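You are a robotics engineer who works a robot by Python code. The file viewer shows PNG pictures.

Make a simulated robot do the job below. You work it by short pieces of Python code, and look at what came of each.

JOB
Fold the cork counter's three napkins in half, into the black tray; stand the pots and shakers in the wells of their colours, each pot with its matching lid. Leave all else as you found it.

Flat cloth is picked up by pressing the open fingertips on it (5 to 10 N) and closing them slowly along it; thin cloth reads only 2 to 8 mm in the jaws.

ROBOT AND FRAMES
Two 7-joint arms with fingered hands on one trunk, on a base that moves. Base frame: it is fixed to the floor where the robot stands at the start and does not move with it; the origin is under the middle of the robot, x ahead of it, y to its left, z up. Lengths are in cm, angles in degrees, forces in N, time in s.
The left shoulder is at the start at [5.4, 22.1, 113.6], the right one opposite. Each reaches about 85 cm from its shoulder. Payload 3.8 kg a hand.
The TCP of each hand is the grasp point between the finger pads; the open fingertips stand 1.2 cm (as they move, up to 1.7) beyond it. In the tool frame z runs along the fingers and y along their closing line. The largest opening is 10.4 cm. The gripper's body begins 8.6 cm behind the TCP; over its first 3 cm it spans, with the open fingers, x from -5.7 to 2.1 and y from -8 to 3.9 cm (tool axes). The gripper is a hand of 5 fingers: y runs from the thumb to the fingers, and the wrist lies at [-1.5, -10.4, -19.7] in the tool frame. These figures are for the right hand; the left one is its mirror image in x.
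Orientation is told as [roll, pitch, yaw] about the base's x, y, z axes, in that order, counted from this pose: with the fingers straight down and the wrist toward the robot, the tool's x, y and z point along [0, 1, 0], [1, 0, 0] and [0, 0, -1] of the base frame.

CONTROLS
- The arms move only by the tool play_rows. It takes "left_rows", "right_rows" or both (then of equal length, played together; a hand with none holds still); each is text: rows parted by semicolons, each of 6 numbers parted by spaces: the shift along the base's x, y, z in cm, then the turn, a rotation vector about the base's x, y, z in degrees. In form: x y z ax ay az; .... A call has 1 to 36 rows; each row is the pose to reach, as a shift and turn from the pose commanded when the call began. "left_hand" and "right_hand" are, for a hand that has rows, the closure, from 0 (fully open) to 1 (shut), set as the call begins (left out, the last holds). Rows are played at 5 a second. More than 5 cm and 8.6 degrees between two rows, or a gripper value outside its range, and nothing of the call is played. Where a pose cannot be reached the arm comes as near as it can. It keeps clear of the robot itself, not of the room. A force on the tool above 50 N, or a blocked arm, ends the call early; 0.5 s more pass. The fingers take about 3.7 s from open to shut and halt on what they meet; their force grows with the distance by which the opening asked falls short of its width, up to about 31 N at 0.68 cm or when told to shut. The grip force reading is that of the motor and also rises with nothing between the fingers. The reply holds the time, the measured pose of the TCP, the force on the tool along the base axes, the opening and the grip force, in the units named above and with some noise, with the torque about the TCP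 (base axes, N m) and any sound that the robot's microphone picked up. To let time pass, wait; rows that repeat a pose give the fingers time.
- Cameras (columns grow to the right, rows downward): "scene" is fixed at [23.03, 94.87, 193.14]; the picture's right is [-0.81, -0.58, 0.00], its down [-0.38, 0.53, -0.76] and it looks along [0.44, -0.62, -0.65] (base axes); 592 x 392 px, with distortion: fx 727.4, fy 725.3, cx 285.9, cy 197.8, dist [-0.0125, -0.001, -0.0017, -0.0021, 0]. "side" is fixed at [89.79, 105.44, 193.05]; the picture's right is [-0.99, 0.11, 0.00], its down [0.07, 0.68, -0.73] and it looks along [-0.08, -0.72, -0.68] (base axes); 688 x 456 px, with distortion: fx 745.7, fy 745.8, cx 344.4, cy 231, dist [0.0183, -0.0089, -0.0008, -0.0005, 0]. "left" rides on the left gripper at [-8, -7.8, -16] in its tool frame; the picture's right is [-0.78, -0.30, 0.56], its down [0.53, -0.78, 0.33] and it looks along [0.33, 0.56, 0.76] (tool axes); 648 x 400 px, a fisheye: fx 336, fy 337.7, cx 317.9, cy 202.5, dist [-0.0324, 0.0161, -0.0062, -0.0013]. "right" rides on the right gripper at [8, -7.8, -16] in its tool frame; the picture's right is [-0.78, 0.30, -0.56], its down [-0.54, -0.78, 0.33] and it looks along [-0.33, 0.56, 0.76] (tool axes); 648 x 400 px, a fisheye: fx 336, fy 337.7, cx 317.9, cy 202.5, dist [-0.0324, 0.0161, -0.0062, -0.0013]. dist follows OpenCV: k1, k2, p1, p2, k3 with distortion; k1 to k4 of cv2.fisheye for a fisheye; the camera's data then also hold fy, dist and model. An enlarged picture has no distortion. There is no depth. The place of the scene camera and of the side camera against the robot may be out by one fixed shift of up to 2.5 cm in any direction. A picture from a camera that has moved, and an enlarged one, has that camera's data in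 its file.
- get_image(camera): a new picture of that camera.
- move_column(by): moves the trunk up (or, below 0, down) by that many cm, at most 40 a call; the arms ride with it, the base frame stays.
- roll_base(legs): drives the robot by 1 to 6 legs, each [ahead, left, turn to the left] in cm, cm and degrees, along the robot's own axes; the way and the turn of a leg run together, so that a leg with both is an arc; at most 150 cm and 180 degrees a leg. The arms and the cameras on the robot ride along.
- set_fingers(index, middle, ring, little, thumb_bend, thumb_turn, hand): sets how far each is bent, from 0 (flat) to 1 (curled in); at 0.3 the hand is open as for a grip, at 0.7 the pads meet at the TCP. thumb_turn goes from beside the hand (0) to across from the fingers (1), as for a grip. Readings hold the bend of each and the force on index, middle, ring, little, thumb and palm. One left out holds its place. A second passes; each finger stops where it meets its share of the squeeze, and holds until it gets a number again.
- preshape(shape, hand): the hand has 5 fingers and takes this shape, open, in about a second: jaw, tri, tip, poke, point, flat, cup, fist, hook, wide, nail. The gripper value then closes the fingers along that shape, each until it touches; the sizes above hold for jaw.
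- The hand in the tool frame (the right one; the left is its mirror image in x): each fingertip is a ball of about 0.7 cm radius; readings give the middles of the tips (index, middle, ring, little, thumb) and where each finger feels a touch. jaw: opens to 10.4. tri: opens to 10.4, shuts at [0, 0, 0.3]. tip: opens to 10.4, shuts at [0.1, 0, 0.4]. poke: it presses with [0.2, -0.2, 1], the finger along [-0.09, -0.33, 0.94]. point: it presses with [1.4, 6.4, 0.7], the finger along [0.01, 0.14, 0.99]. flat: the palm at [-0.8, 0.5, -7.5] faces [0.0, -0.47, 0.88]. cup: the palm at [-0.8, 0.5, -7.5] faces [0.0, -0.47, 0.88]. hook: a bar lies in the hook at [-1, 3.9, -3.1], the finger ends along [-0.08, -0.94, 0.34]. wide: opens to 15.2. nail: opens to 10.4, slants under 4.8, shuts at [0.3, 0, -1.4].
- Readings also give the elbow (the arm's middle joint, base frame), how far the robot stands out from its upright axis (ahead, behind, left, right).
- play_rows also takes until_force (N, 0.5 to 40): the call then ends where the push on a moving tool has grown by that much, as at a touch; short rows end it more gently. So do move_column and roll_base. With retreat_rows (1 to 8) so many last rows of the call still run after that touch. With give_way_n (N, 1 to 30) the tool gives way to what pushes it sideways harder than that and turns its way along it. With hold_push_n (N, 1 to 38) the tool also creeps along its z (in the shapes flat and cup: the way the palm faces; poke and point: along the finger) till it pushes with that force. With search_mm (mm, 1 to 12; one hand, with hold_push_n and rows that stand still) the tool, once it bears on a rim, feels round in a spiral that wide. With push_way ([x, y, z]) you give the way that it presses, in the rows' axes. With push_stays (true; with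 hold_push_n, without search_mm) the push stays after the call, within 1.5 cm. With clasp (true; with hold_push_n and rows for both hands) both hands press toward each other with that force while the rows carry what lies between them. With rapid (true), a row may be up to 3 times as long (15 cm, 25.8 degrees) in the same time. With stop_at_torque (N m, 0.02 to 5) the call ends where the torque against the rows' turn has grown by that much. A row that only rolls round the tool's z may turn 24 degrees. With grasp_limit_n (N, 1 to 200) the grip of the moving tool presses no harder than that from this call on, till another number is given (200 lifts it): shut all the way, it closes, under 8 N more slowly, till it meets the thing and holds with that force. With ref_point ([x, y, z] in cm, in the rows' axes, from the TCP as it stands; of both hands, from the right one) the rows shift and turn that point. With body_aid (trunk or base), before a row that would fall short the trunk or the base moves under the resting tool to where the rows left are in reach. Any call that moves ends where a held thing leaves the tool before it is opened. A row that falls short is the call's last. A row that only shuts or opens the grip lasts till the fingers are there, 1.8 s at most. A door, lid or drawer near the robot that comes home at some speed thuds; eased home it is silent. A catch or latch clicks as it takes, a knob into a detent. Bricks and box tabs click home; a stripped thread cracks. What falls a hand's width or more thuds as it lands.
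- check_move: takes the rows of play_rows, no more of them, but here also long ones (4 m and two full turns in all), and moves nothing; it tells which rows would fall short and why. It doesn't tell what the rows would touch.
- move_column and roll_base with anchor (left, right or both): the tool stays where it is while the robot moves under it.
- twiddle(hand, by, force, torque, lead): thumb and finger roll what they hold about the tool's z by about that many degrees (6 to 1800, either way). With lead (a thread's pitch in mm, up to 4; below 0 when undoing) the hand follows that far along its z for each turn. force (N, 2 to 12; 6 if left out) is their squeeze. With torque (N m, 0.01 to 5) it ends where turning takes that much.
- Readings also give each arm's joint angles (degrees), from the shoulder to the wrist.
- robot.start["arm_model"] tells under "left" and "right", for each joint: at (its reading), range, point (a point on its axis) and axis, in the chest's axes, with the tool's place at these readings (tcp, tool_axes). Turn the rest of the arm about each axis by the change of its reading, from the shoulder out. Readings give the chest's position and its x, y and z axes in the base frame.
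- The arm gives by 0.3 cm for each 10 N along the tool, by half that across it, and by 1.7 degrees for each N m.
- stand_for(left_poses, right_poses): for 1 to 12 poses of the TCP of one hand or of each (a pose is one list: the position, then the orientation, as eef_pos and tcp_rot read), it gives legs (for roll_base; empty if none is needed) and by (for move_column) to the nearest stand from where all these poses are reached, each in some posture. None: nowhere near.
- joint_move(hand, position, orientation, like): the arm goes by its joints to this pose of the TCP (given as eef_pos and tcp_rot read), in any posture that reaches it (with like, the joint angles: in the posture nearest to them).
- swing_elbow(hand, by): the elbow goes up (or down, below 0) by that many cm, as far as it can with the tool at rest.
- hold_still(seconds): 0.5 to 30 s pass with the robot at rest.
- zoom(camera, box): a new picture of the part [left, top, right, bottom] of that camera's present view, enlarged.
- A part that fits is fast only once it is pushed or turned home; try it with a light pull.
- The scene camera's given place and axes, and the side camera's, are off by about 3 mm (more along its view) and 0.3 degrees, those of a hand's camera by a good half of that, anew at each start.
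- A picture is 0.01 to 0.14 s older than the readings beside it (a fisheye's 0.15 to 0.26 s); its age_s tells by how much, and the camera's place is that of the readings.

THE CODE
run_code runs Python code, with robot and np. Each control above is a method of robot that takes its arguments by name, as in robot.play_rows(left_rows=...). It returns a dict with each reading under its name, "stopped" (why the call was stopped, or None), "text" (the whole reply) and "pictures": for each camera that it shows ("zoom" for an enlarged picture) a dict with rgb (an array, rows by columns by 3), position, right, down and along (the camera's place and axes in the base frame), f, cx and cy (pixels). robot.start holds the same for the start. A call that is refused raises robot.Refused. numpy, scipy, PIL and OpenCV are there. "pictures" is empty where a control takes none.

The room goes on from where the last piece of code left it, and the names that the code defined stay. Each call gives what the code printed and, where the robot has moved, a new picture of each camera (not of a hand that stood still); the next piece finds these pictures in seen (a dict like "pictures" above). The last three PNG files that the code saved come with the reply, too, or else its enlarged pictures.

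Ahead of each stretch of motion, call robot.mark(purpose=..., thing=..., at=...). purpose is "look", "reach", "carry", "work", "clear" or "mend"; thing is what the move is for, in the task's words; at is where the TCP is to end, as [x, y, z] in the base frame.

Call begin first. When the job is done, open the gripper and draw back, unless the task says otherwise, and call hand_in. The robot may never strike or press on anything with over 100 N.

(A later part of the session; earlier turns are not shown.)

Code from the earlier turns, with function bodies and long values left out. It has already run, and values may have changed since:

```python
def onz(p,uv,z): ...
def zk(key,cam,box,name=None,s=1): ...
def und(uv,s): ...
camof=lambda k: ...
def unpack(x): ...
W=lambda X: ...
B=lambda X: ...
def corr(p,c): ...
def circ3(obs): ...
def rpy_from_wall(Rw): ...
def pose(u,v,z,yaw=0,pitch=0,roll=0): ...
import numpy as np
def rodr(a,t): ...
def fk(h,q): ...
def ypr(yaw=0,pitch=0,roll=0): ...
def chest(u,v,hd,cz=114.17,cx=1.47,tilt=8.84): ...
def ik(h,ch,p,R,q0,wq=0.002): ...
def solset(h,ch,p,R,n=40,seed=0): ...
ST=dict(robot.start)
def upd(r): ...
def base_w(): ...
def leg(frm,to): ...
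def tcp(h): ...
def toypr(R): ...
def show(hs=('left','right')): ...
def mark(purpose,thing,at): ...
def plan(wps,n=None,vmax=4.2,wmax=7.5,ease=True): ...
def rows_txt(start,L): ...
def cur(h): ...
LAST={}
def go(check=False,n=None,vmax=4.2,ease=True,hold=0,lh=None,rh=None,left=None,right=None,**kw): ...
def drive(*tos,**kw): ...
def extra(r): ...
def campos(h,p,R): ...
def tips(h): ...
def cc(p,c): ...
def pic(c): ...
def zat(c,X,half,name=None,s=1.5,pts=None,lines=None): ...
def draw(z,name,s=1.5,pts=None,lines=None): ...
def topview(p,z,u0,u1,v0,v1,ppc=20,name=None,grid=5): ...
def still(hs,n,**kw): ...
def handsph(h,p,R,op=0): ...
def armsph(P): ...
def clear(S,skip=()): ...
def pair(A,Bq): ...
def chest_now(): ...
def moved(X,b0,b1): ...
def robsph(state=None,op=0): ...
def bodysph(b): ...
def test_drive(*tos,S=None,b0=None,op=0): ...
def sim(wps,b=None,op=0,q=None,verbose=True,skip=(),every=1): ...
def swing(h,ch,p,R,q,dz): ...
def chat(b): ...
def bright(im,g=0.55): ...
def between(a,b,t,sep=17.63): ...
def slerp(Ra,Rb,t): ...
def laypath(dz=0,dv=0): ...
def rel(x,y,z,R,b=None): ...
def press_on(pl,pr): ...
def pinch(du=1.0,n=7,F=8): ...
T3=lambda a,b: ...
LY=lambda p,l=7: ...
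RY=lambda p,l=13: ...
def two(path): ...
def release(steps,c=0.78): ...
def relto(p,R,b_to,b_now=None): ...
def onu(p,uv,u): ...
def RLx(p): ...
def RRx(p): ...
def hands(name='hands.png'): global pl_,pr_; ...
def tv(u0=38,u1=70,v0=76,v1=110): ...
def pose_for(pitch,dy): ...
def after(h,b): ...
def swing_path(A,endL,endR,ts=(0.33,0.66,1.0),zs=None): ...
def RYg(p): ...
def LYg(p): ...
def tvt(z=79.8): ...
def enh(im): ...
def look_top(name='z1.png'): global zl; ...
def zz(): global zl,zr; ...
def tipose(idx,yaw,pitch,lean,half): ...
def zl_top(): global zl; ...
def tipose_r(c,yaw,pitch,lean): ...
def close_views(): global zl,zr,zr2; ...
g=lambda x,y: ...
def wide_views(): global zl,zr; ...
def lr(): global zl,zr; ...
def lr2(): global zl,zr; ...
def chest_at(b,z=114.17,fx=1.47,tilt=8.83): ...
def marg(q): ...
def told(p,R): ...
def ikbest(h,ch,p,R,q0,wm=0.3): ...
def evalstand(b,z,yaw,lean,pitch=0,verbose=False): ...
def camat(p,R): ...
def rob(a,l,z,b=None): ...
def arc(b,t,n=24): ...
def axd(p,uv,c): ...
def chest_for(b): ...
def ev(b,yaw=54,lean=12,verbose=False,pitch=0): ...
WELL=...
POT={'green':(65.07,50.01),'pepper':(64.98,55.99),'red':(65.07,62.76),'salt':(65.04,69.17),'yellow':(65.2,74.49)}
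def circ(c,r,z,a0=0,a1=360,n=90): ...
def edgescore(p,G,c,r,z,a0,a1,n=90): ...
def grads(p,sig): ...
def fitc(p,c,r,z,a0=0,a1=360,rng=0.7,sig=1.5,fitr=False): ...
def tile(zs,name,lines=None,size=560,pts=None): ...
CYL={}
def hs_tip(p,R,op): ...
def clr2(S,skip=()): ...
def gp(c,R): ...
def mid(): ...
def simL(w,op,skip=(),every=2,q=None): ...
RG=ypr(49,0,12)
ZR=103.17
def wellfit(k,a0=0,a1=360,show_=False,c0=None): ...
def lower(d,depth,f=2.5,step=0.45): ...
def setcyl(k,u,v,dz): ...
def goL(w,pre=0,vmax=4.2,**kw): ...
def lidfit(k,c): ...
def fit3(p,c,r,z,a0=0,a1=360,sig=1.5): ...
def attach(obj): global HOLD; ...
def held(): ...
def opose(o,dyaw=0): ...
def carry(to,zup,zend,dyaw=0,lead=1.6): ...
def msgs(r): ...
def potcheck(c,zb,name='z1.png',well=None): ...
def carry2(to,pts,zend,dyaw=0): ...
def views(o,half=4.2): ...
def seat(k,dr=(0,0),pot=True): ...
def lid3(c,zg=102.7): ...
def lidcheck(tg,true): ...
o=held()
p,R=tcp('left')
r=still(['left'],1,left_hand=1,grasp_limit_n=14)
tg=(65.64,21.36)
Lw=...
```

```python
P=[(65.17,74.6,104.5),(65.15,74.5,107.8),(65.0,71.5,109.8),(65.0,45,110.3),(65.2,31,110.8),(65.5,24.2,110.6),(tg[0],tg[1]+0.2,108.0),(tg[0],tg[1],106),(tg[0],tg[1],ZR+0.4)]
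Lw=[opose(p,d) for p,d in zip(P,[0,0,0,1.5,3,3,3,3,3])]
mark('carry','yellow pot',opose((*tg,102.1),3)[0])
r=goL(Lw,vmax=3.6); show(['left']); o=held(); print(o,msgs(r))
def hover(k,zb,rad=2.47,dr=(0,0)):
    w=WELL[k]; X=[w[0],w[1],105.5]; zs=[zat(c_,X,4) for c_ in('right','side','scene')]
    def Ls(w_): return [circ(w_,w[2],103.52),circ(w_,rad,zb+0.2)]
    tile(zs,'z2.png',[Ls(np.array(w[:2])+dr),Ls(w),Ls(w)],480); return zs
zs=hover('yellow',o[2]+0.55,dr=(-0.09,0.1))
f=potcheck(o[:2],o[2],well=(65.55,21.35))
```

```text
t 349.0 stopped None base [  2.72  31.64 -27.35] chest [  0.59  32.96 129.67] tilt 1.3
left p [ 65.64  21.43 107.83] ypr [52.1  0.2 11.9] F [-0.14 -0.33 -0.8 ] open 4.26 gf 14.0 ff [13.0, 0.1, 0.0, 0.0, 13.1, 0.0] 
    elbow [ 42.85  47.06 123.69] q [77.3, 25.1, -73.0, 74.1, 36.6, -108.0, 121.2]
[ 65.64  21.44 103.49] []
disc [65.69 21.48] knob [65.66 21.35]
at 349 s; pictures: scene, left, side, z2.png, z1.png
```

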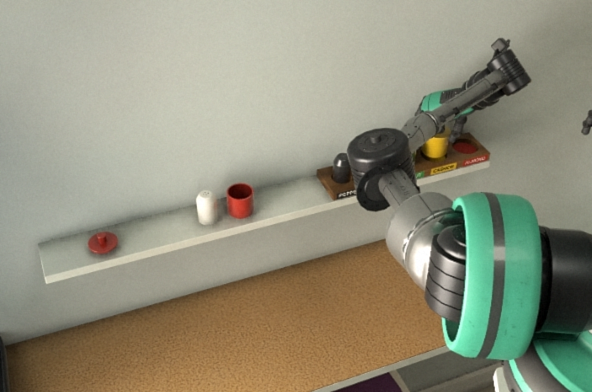

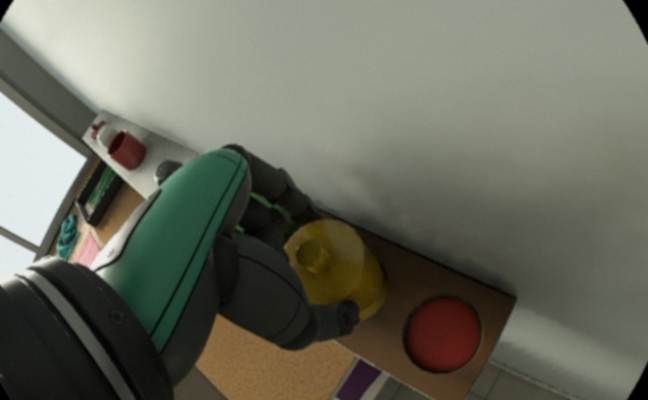

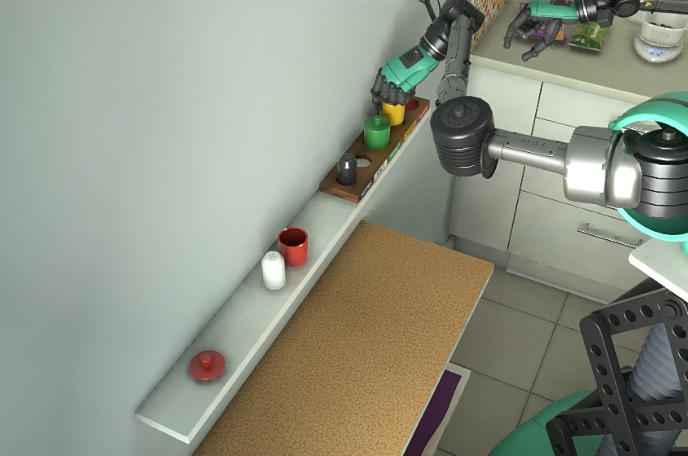

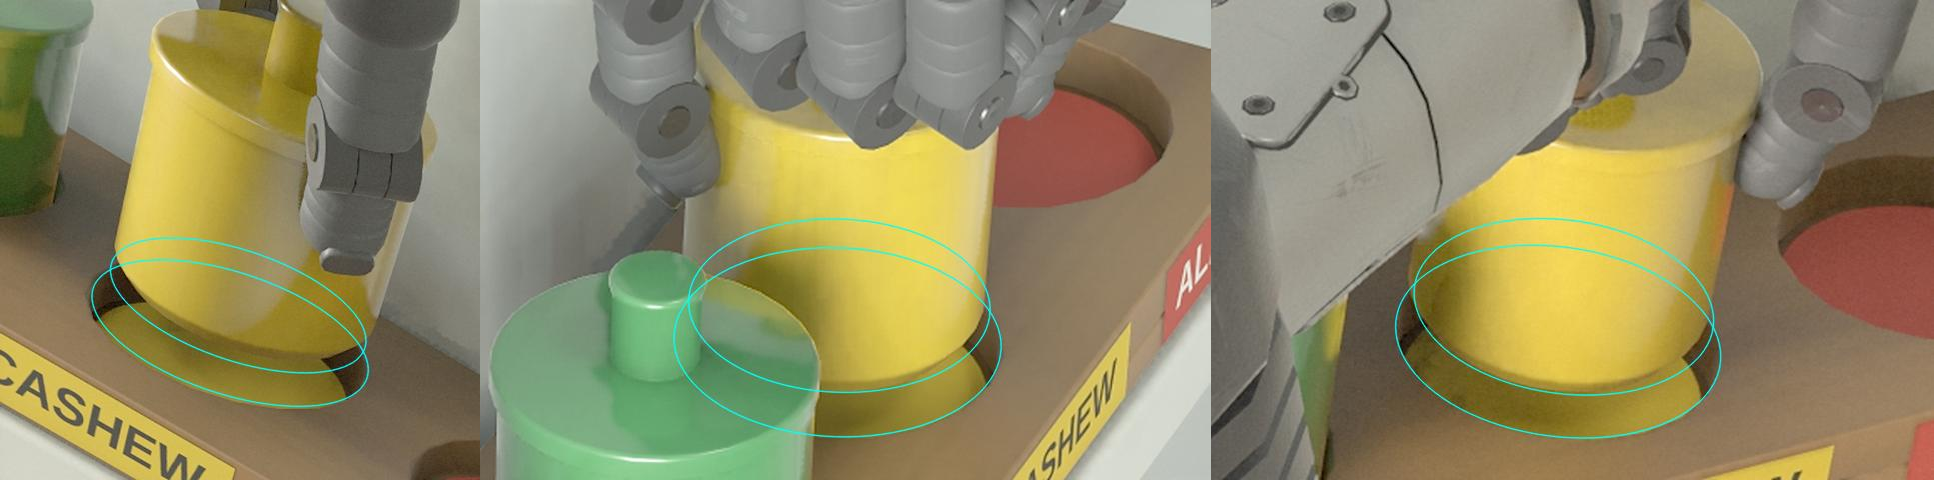

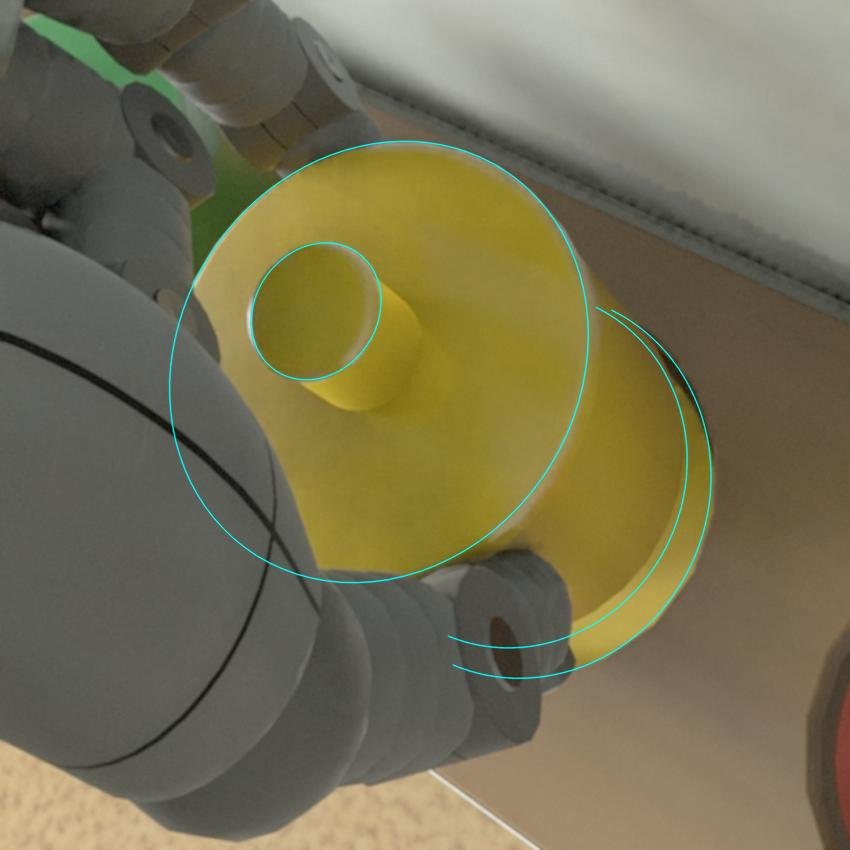

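```python
r=lower((-0.05,-0.05),2.2,f=2.5); show(['left']); o=held(); print(o,msgs(r))
def seat(k,dr=(0,0),pot=True):
    w=WELL[k]; X=[w[0],w[1],105.8]; zr=zat('right',X,4.3); zs=zat('side',X,4.3); zc=zat('scene',X,4.3)
    def Ls(w_): return [circ(w_,w[2],103.52),circ(w_,2.58,107.72) if pot else circ(w_,1.1,108.75)]
    tile([zr,zs,zc],'z2.png',[Ls(np.array(w[:2])+dr),Ls(w),Ls(w)],450)
seat('yellow',(-0.09,0.1))
```

```text
t 350.6 stopped stopped in row 5 (left hand): the force on the tool changed by as much as was asked; the commanded pose now lies on the row's line, as far along as the tool got base [  2.73  31.64 -27.35] chest [  0.61  32.94 129.67] tilt 1.3
left p [ 65.69  21.27 106.28] ypr [52.   0.1 11.9] F [-0.47 -0.19 -0.3 ] open 4.26 gf 13.6 ff [13.7, 0.0, 0.0, 0.0, 13.6, 0.0] 
    elbow [ 42.68  46.95 123.  ] q [75.7, 24.8, -73.1, 73.4, 35.6, -106.7, 121.6]
[ 65.68  21.28 101.94] ["stopped in row 5 (left hand): the force on the tool changed by as much as was asked; the commanded pose now lies on the row's line, as far along as the tool got"]
at 351 s; pictures: scene, left, side, z2.png
```

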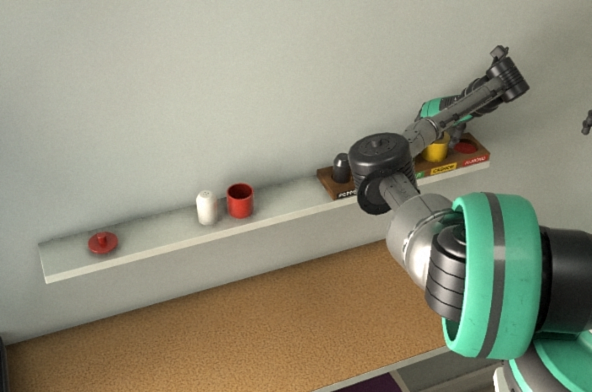

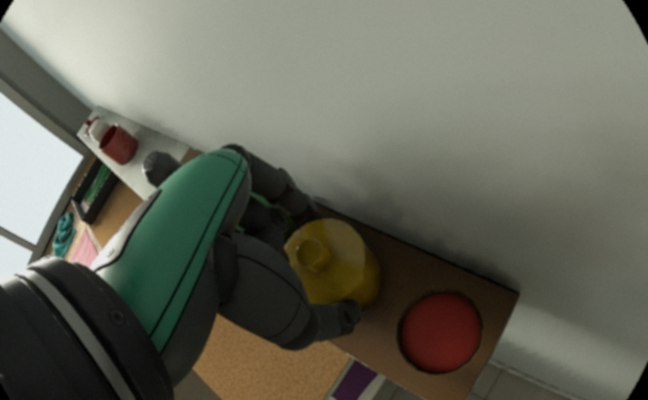

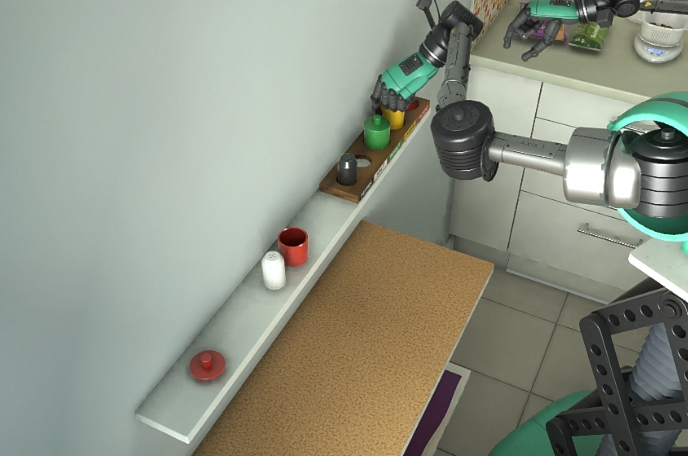

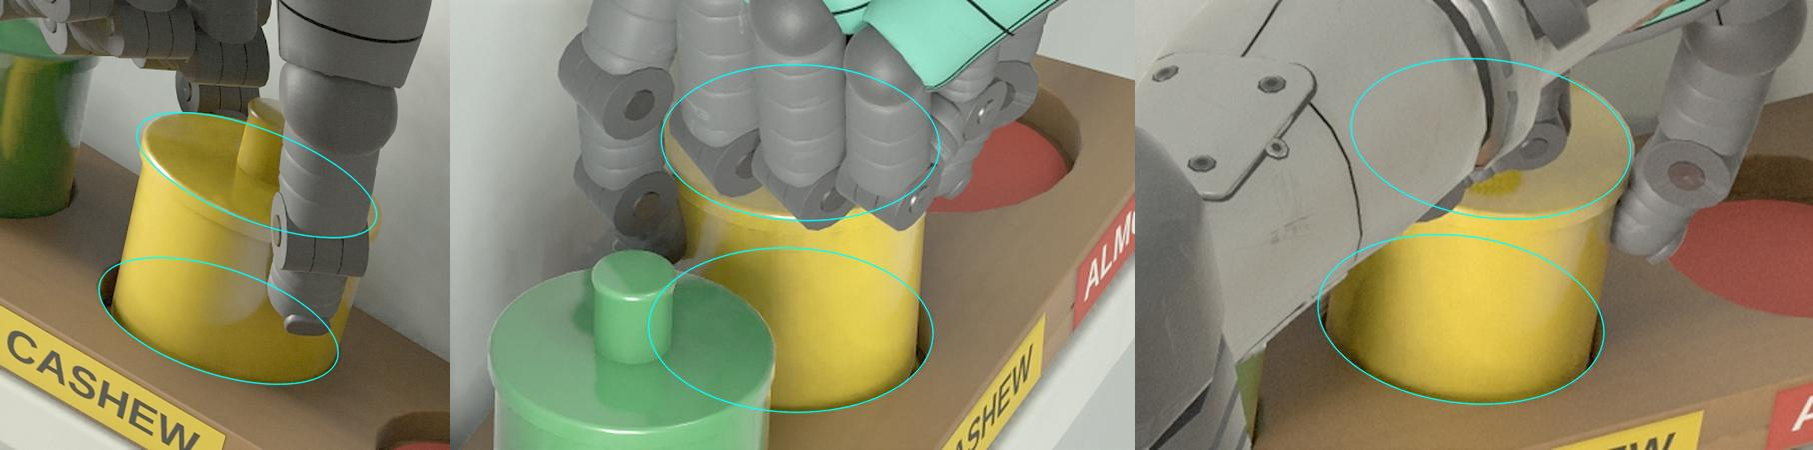

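```python
CYL['yellow']=[65.65,21.3,2.58,102,107.2]; CYL['yk']=[65.65,21.3,0.75,102,108.85]
z=zat('scene',[65,69.2,107],3); print('salt (scene)',fitc(z,POT['salt'],1.1,107.98,rng=0.5))
m=mid(); R=tcp('left')[1]; c=np.array([65.08,69.22,0])
Lw=[gp((m[0],m[1],110.0),R),gp((65.1,25,112),R),gp((64.8,64,111.5),RG),gp(c+[0,0,109.2],RG)]
simL(Lw,5.9)
mark('clear','yellow pot',Lw[0][0])
r=still(['left'],1,left_hand=0.45); print(ST['left_opening'])
mark('reach','salt shaker',gp(c+[0,0,105.6],RG)[0])
r=goL(Lw); show(['left']); print(msgs(r),mid())
z=zat('left',c+[0,0,106.5],5)
tile([z],'z1.png',[[circ(c,1.78,106.45),circ(c,1.1,107.63),circ(c,1.78,101.45)]],800,pts=[[c+[0,0,107.63]]])
seat('yellow',(-0.09,0.1))
```

```text
salt (scene) [65.05 69.24]
e 0.01 margin 2 [ 64. 105. -70. 106.  58. -67.  92.] [ 24.  78. 133.] [('yellow', (0.36, 0, (65.7, 21.2, 107.0))), ('wall', (0.6, 2, (65.7, 21.2, 107.0))), ('yk', (0.71, 9, (65.7, 21.2, 107.0))), ('salt', (1.59, 4, (65.1, 69.3, 109.6)))]
5.77
t 355.6 stopped None base [  2.72  31.64 -27.35] chest [  0.6   32.98 129.58] tilt 1.3
left p [ 65.14  69.34 109.59] ypr [49.1 -0.  12.2] F [-0.23 -0.38  0.1 ] open 5.77 gf 0.0 ff [0.1, 0.0, 0.0, 0.1, 0.1, 0.1] 
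    elbow [ 24.15  78.18 132.8 ] q [63.0, 105.3, -68.8, 105.7, 58.2, -66.7, 92.5]
[] [ 65.16  69.17 109.25]
at 356 s; pictures: scene, left, side, z1.png, z2.png
```

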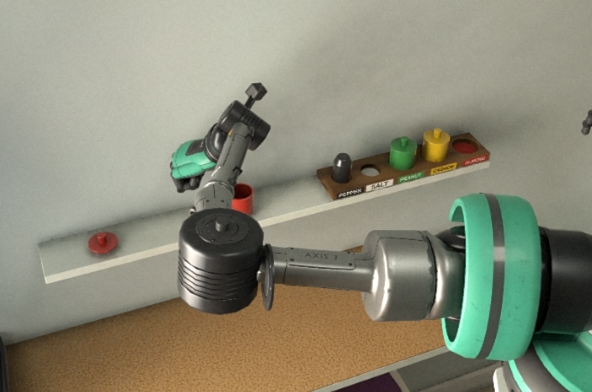

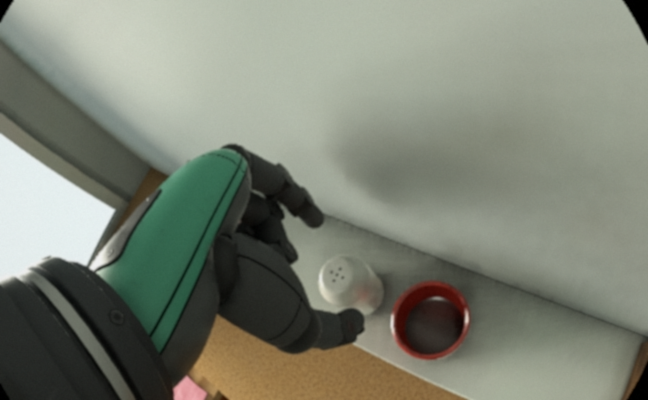

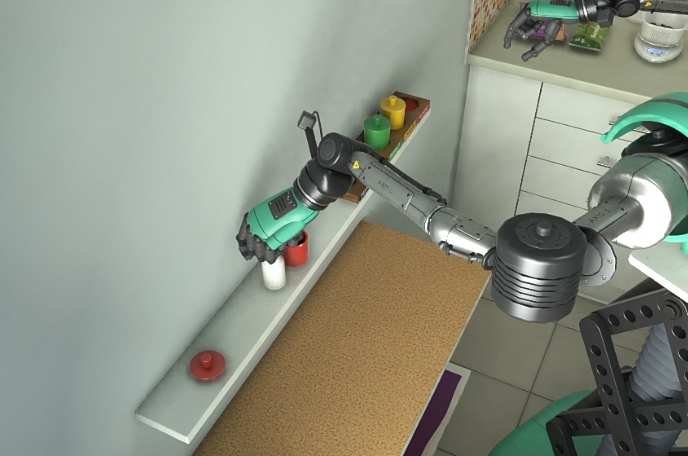

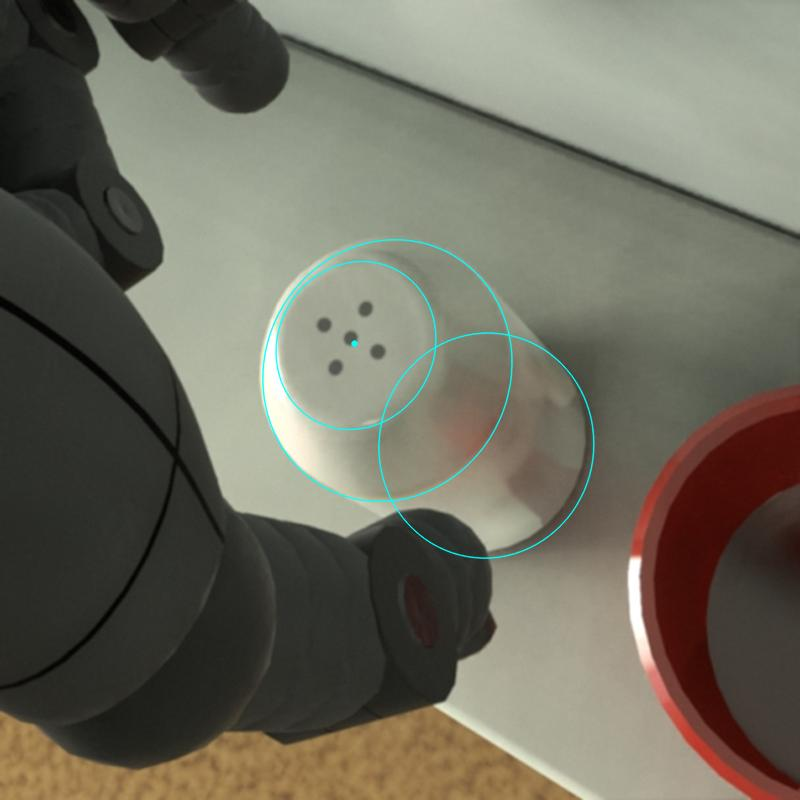

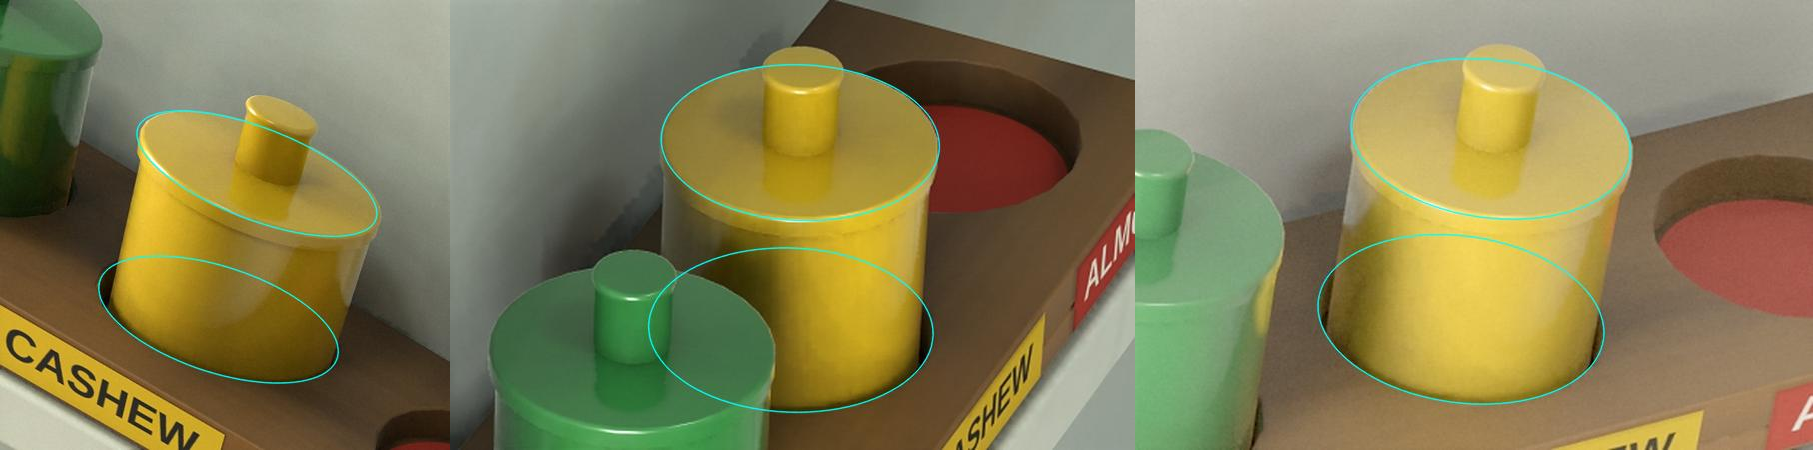

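```python
c=np.array([65.10,69.28,0])
for yw in(49,55): print(clr2(hs_tip(*gp((65.6,35.58,105.75+0.65),ypr(yw,0,12)),4.6)))
t=gp(c+[-0.03,0.02,105.75],RG)
r=go(left=[t],n=6,lh=0.56,until_force=3); print(r['stopped'],mid(),ST['left_opening'])
assert not r['stopped']
r=still(['left'],1,left_hand=1,grasp_limit_n=12); show(['left']); print(mid(),r.get('left_touch'))
z=zat('left',c+[0,0,105],5)
tile([z],'z1.png',[[circ(c,1.78,106.45),circ(c,1.1,107.63),circ(c,1.78,101.45)]],800,pts=[[c+[0,0,107.63]]])
z=zat('left',[65.1,62.8,106],4.5); print('red pot',fitc(z,(65.1,62.8),2.47,106.2,rng=0.4))
```

```text
[(0.7, 'wall', 2), (0.96, 'pepper', 14), (1.49, 'green', 5)]
[(0.9, 'pepper', 10), (1.1, 'wall', 2), (1.13, 'green', 5)]
None [ 65.11  69.29 105.8 ] 4.61
t 359.0 stopped None base [  2.72  31.63 -27.35] chest [  0.61  32.97 129.58] tilt 1.3
left p [ 65.15  69.41 106.12] ypr [49.2 -0.  12.2] F [ 0.13 -0.39  0.2 ] open 3.19 gf 12.1 ff [10.2, 0.0, 0.1, 0.0, 10.1, 0.0] 
    elbow [ 24.69  78.05 132.6 ] q [60.6, 104.2, -72.1, 105.1, 55.2, -62.5, 96.4]
[ 65.2   69.31 105.81] [[-0.09, 1.79, 0.42], None, None, None, [-0.08, -1.77, 0.34]]
red pot [65.08 62.82]
at 359 s; pictures: scene, left, side, z1.png
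```

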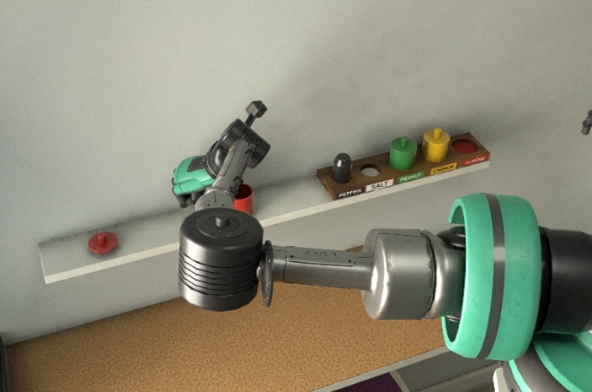

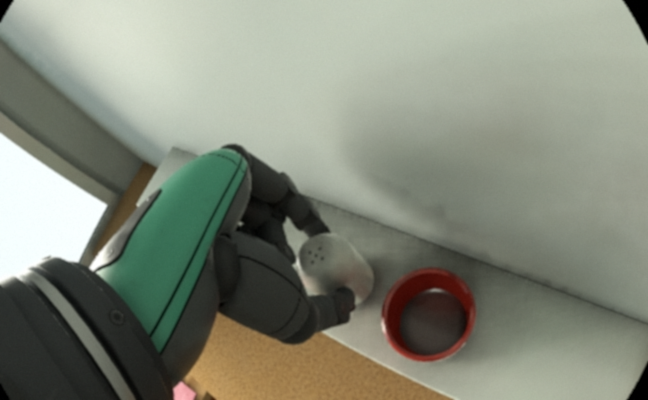

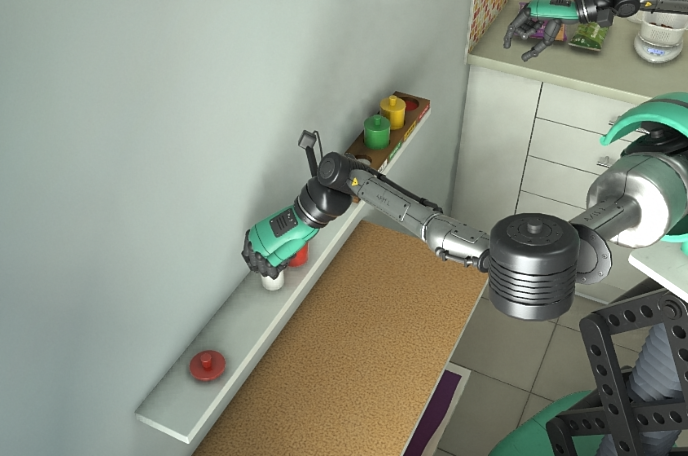

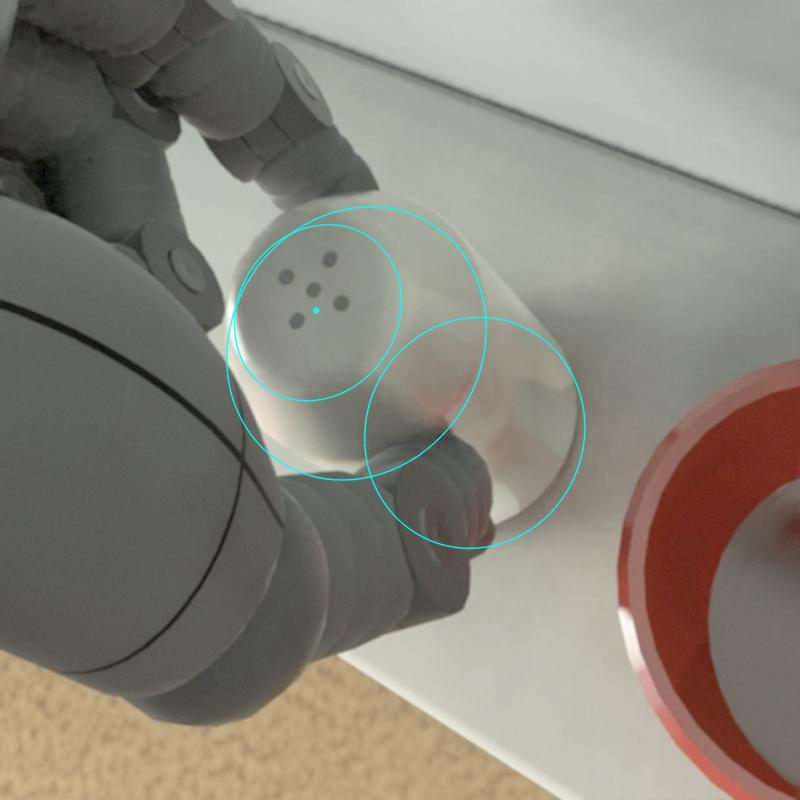

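```python
z=zat('left',c+[0,0,105],5); t_=onz(z,np.array([314,290])*648/800,107.63); print(t_)
attach((t_[0],t_[1],101.45)); o=held(); tg=(65.58,35.56)
P=[(o[0],o[1],104.6),(o[0],o[1]-1.6,107.4),(65.2,58,108.6),(65.2,45,109.8),(65.4,38.4,109.7),(tg[0],tg[1]+0.2,107.3),(tg[0],tg[1],105.6),(tg[0],tg[1],ZR+0.45)]
Lw=[opose(p,d) for p,d in zip(P,[0,0,1,2,3,3,3,3])]
simL(Lw,3.2,skip=('salt',))
print(np.array([p+R@HOLD[0] for p,R in plan({'left':[cur('left')]+Lw},None,3.4)['left']]).round(1).tolist())
mark('carry','salt shaker',opose((*tg,102.1),3)[0])
r=goL(Lw,vmax=3.4); show(['left']); o=held(); print(o,msgs(r))
zs=hover('salt',o[2]+0.55,1.78,dr=(0,0.33))
```

```text
[ 65.31  69.43 107.63]
e 0.01 margin 3 [  69.   51.  -65.   99.   38. -108.  118.] [ 41.  60. 123.] [('wall', (1.3, 2, (65.4, 36.2, 112.9))), ('green', (1.8, 4, (65.4, 35.5, 108.3))), ('pepper', (1.88, 1, (65.4, 35.5, 108.3))), ('red', (2.01, 4, (65.1, 69.4, 106.8)))]
[[65.3, 69.4, 102.9], [65.3, 69.3, 105.5], [65.3, 67.3, 107.6], [65.3, 64.4, 108.1], [65.2, 60.9, 108.4], [65.2, 57.5, 108.7], [65.2, 54.3, 109.0], [65.2, 51.1, 109.4], [65.2, 47.9, 109.7], [65.2, 44.7, 109.8], [65.3, 41.4, 109.8], [65.4, 38.3, 109.7], [65.6, 35.8, 107.6], [65.6, 35.6, 105.1], [65.6, 35.6, 103.6]]
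t 362.5 stopped None base [  2.72  31.64 -27.35] chest [  0.62  32.95 129.55] tilt 1.3
left p [ 65.54  35.52 108.31] ypr [52.4 -0.2 12.5] F [ 0.08 -0.31 -0.6 ] open 3.13 gf 12.3 ff [10.3, 0.0, 0.1, 0.1, 10.2, 0.0] 
    elbow [ 41.25  60.64 123.2 ] q [70.1, 51.5, -66.5, 98.5, 39.4, -107.1, 118.6]
[ 65.71  35.53 103.64] []
at 363 s; pictures: scene, left, side, z2.png
```

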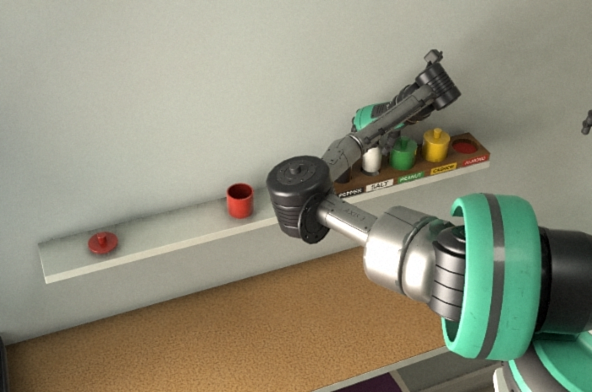

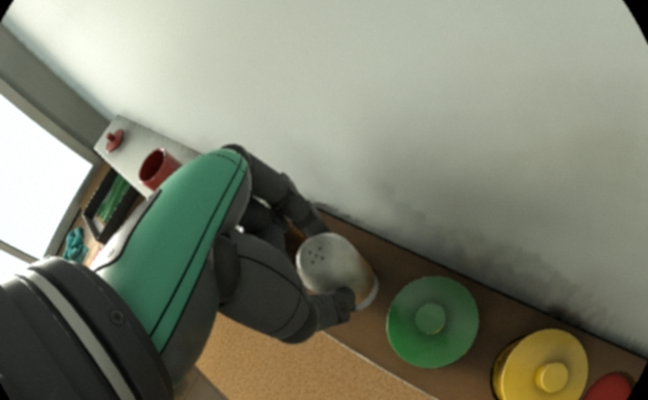

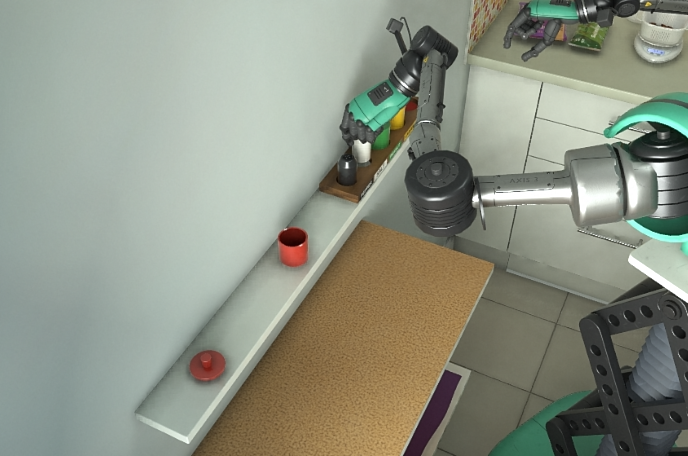

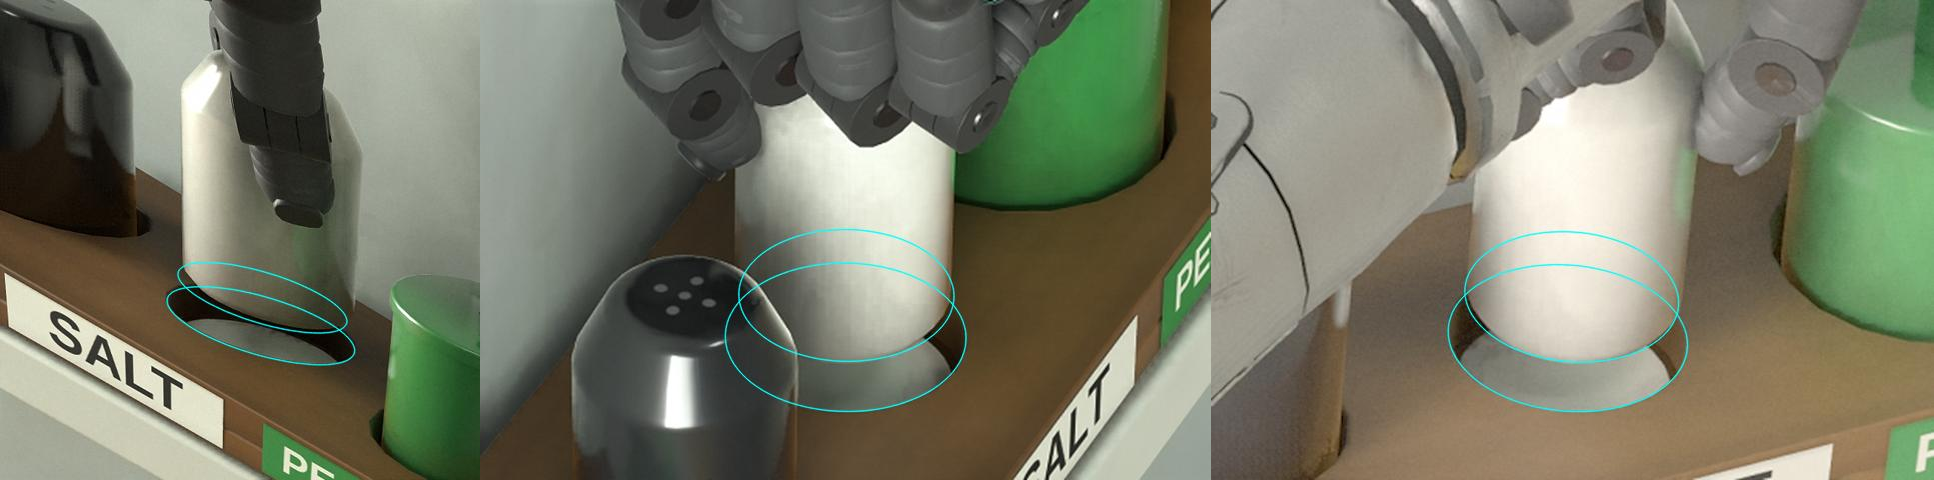

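```python
r=lower((-0.06,0.08),2.1,f=2.5); show(['left']); o=held(); print(o,msgs(r)); seat('salt',(0,0.33),pot=False)
```

```text
t 364.2 stopped stopped in row 5 (left hand): the force on the tool changed by as much as was asked; the commanded pose now lies on the row's line, as far along as the tool got base [  2.73  31.64 -27.35] chest [  0.62  32.94 129.55] tilt 1.3
left p [ 65.43  35.56 106.74] ypr [52.4 -0.2 12.5] F [-0.03 -0.14  0.2 ] open 3.13 gf 12.6 ff [10.5, 0.0, 0.0, 0.1, 10.4, 0.0] 
    elbow [ 41.04  60.77 122.59] q [68.3, 51.5, -66.8, 98.5, 38.4, -105.8, 119.5]
[ 65.59  35.56 102.07] ["stopped in row 5 (left hand): the force on the tool changed by as much as was asked; the commanded pose now lies on the row's line, as far along as the tool got"]
at 364 s; pictures: scene, left, side, z2.png
```

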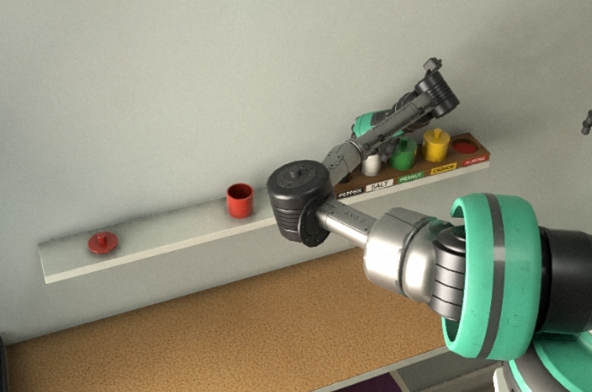

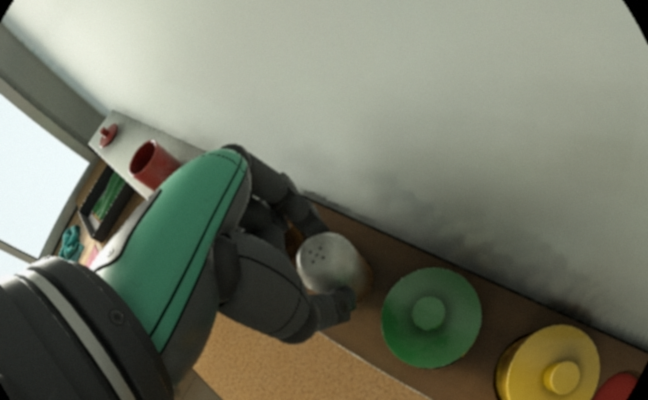

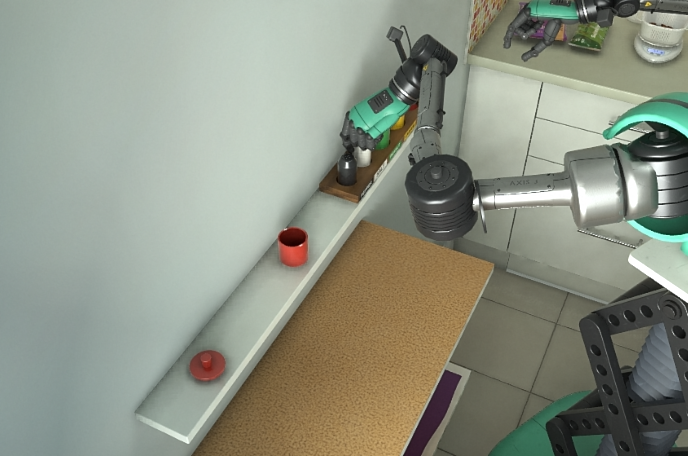

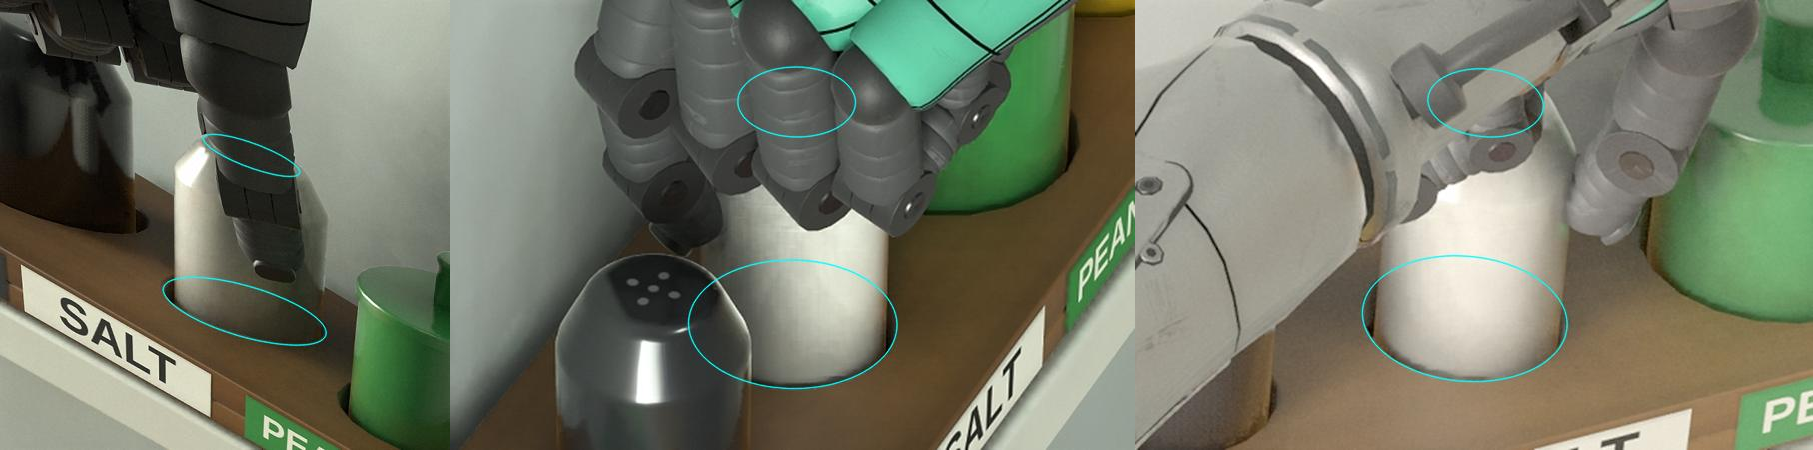

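```python
CYL['salt']=[65.58,35.56,1.78,102.1,108.3]
m=mid(); R=tcp('left')[1]; c=np.array([65.06,88.5,0])
Lw=[gp((m[0],m[1],109.8),R),gp((65.1,39,111.5),R),gp((64.8,72,110.0),RG),gp(c+[0,-2.5,107.6],RG),gp(c+[0,0,105.9],RG)]
simL(Lw,4.6)
mark('clear','salt shaker',Lw[0][0])
r=still(['left'],1,left_hand=0.56); print(ST['left_opening'])
mark('reach','red lid',gp(c+[0,0,103.85],RG)[0])
r=goL(Lw); show(['left']); print(msgs(r),mid())
print(lidfit('red',c[:2])); x=lid3(c[:2]); print(x)
seat('salt',(0,0.33),pot=False)
```

```text
e 0.01 margin 5 [ 62. 109. -80.  77.  77. -43.  62.] [ 23.  79. 133.] [('salt', (0.45, 0, (65.5, 35.5, 107.5))), ('wall', (1.0, 2, (65.5, 35.5, 108.8))), ('green', (1.35, 4, (65.5, 35.5, 107.5))), ('redknob', (1.89, 4, (65.1, 88.6, 106.3)))]
4.52
t 369.4 stopped None base [  2.73  31.64 -27.35] chest [  0.61  32.99 129.58] tilt 1.3
left p [ 65.07  88.69 106.28] ypr [49.1  0.2 11.8] F [-0.22 -0.02 -0.3 ] open 4.55 gf 0.1 ff [0.0, 0.1, 0.1, 0.1, 0.1, 0.0] 
    elbow [ 22.65  78.64 133.5 ] q [59.7, 108.9, -78.6, 77.3, 77.5, -42.3, 62.8]
[] [ 65.14  88.59 105.95]
(array([65.15, 88.7 ]), array([65.16, 88.62]))
[ 65.19  88.83 102.31]
at 369 s; pictures: scene, left, side, z1.png, z2.png
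```

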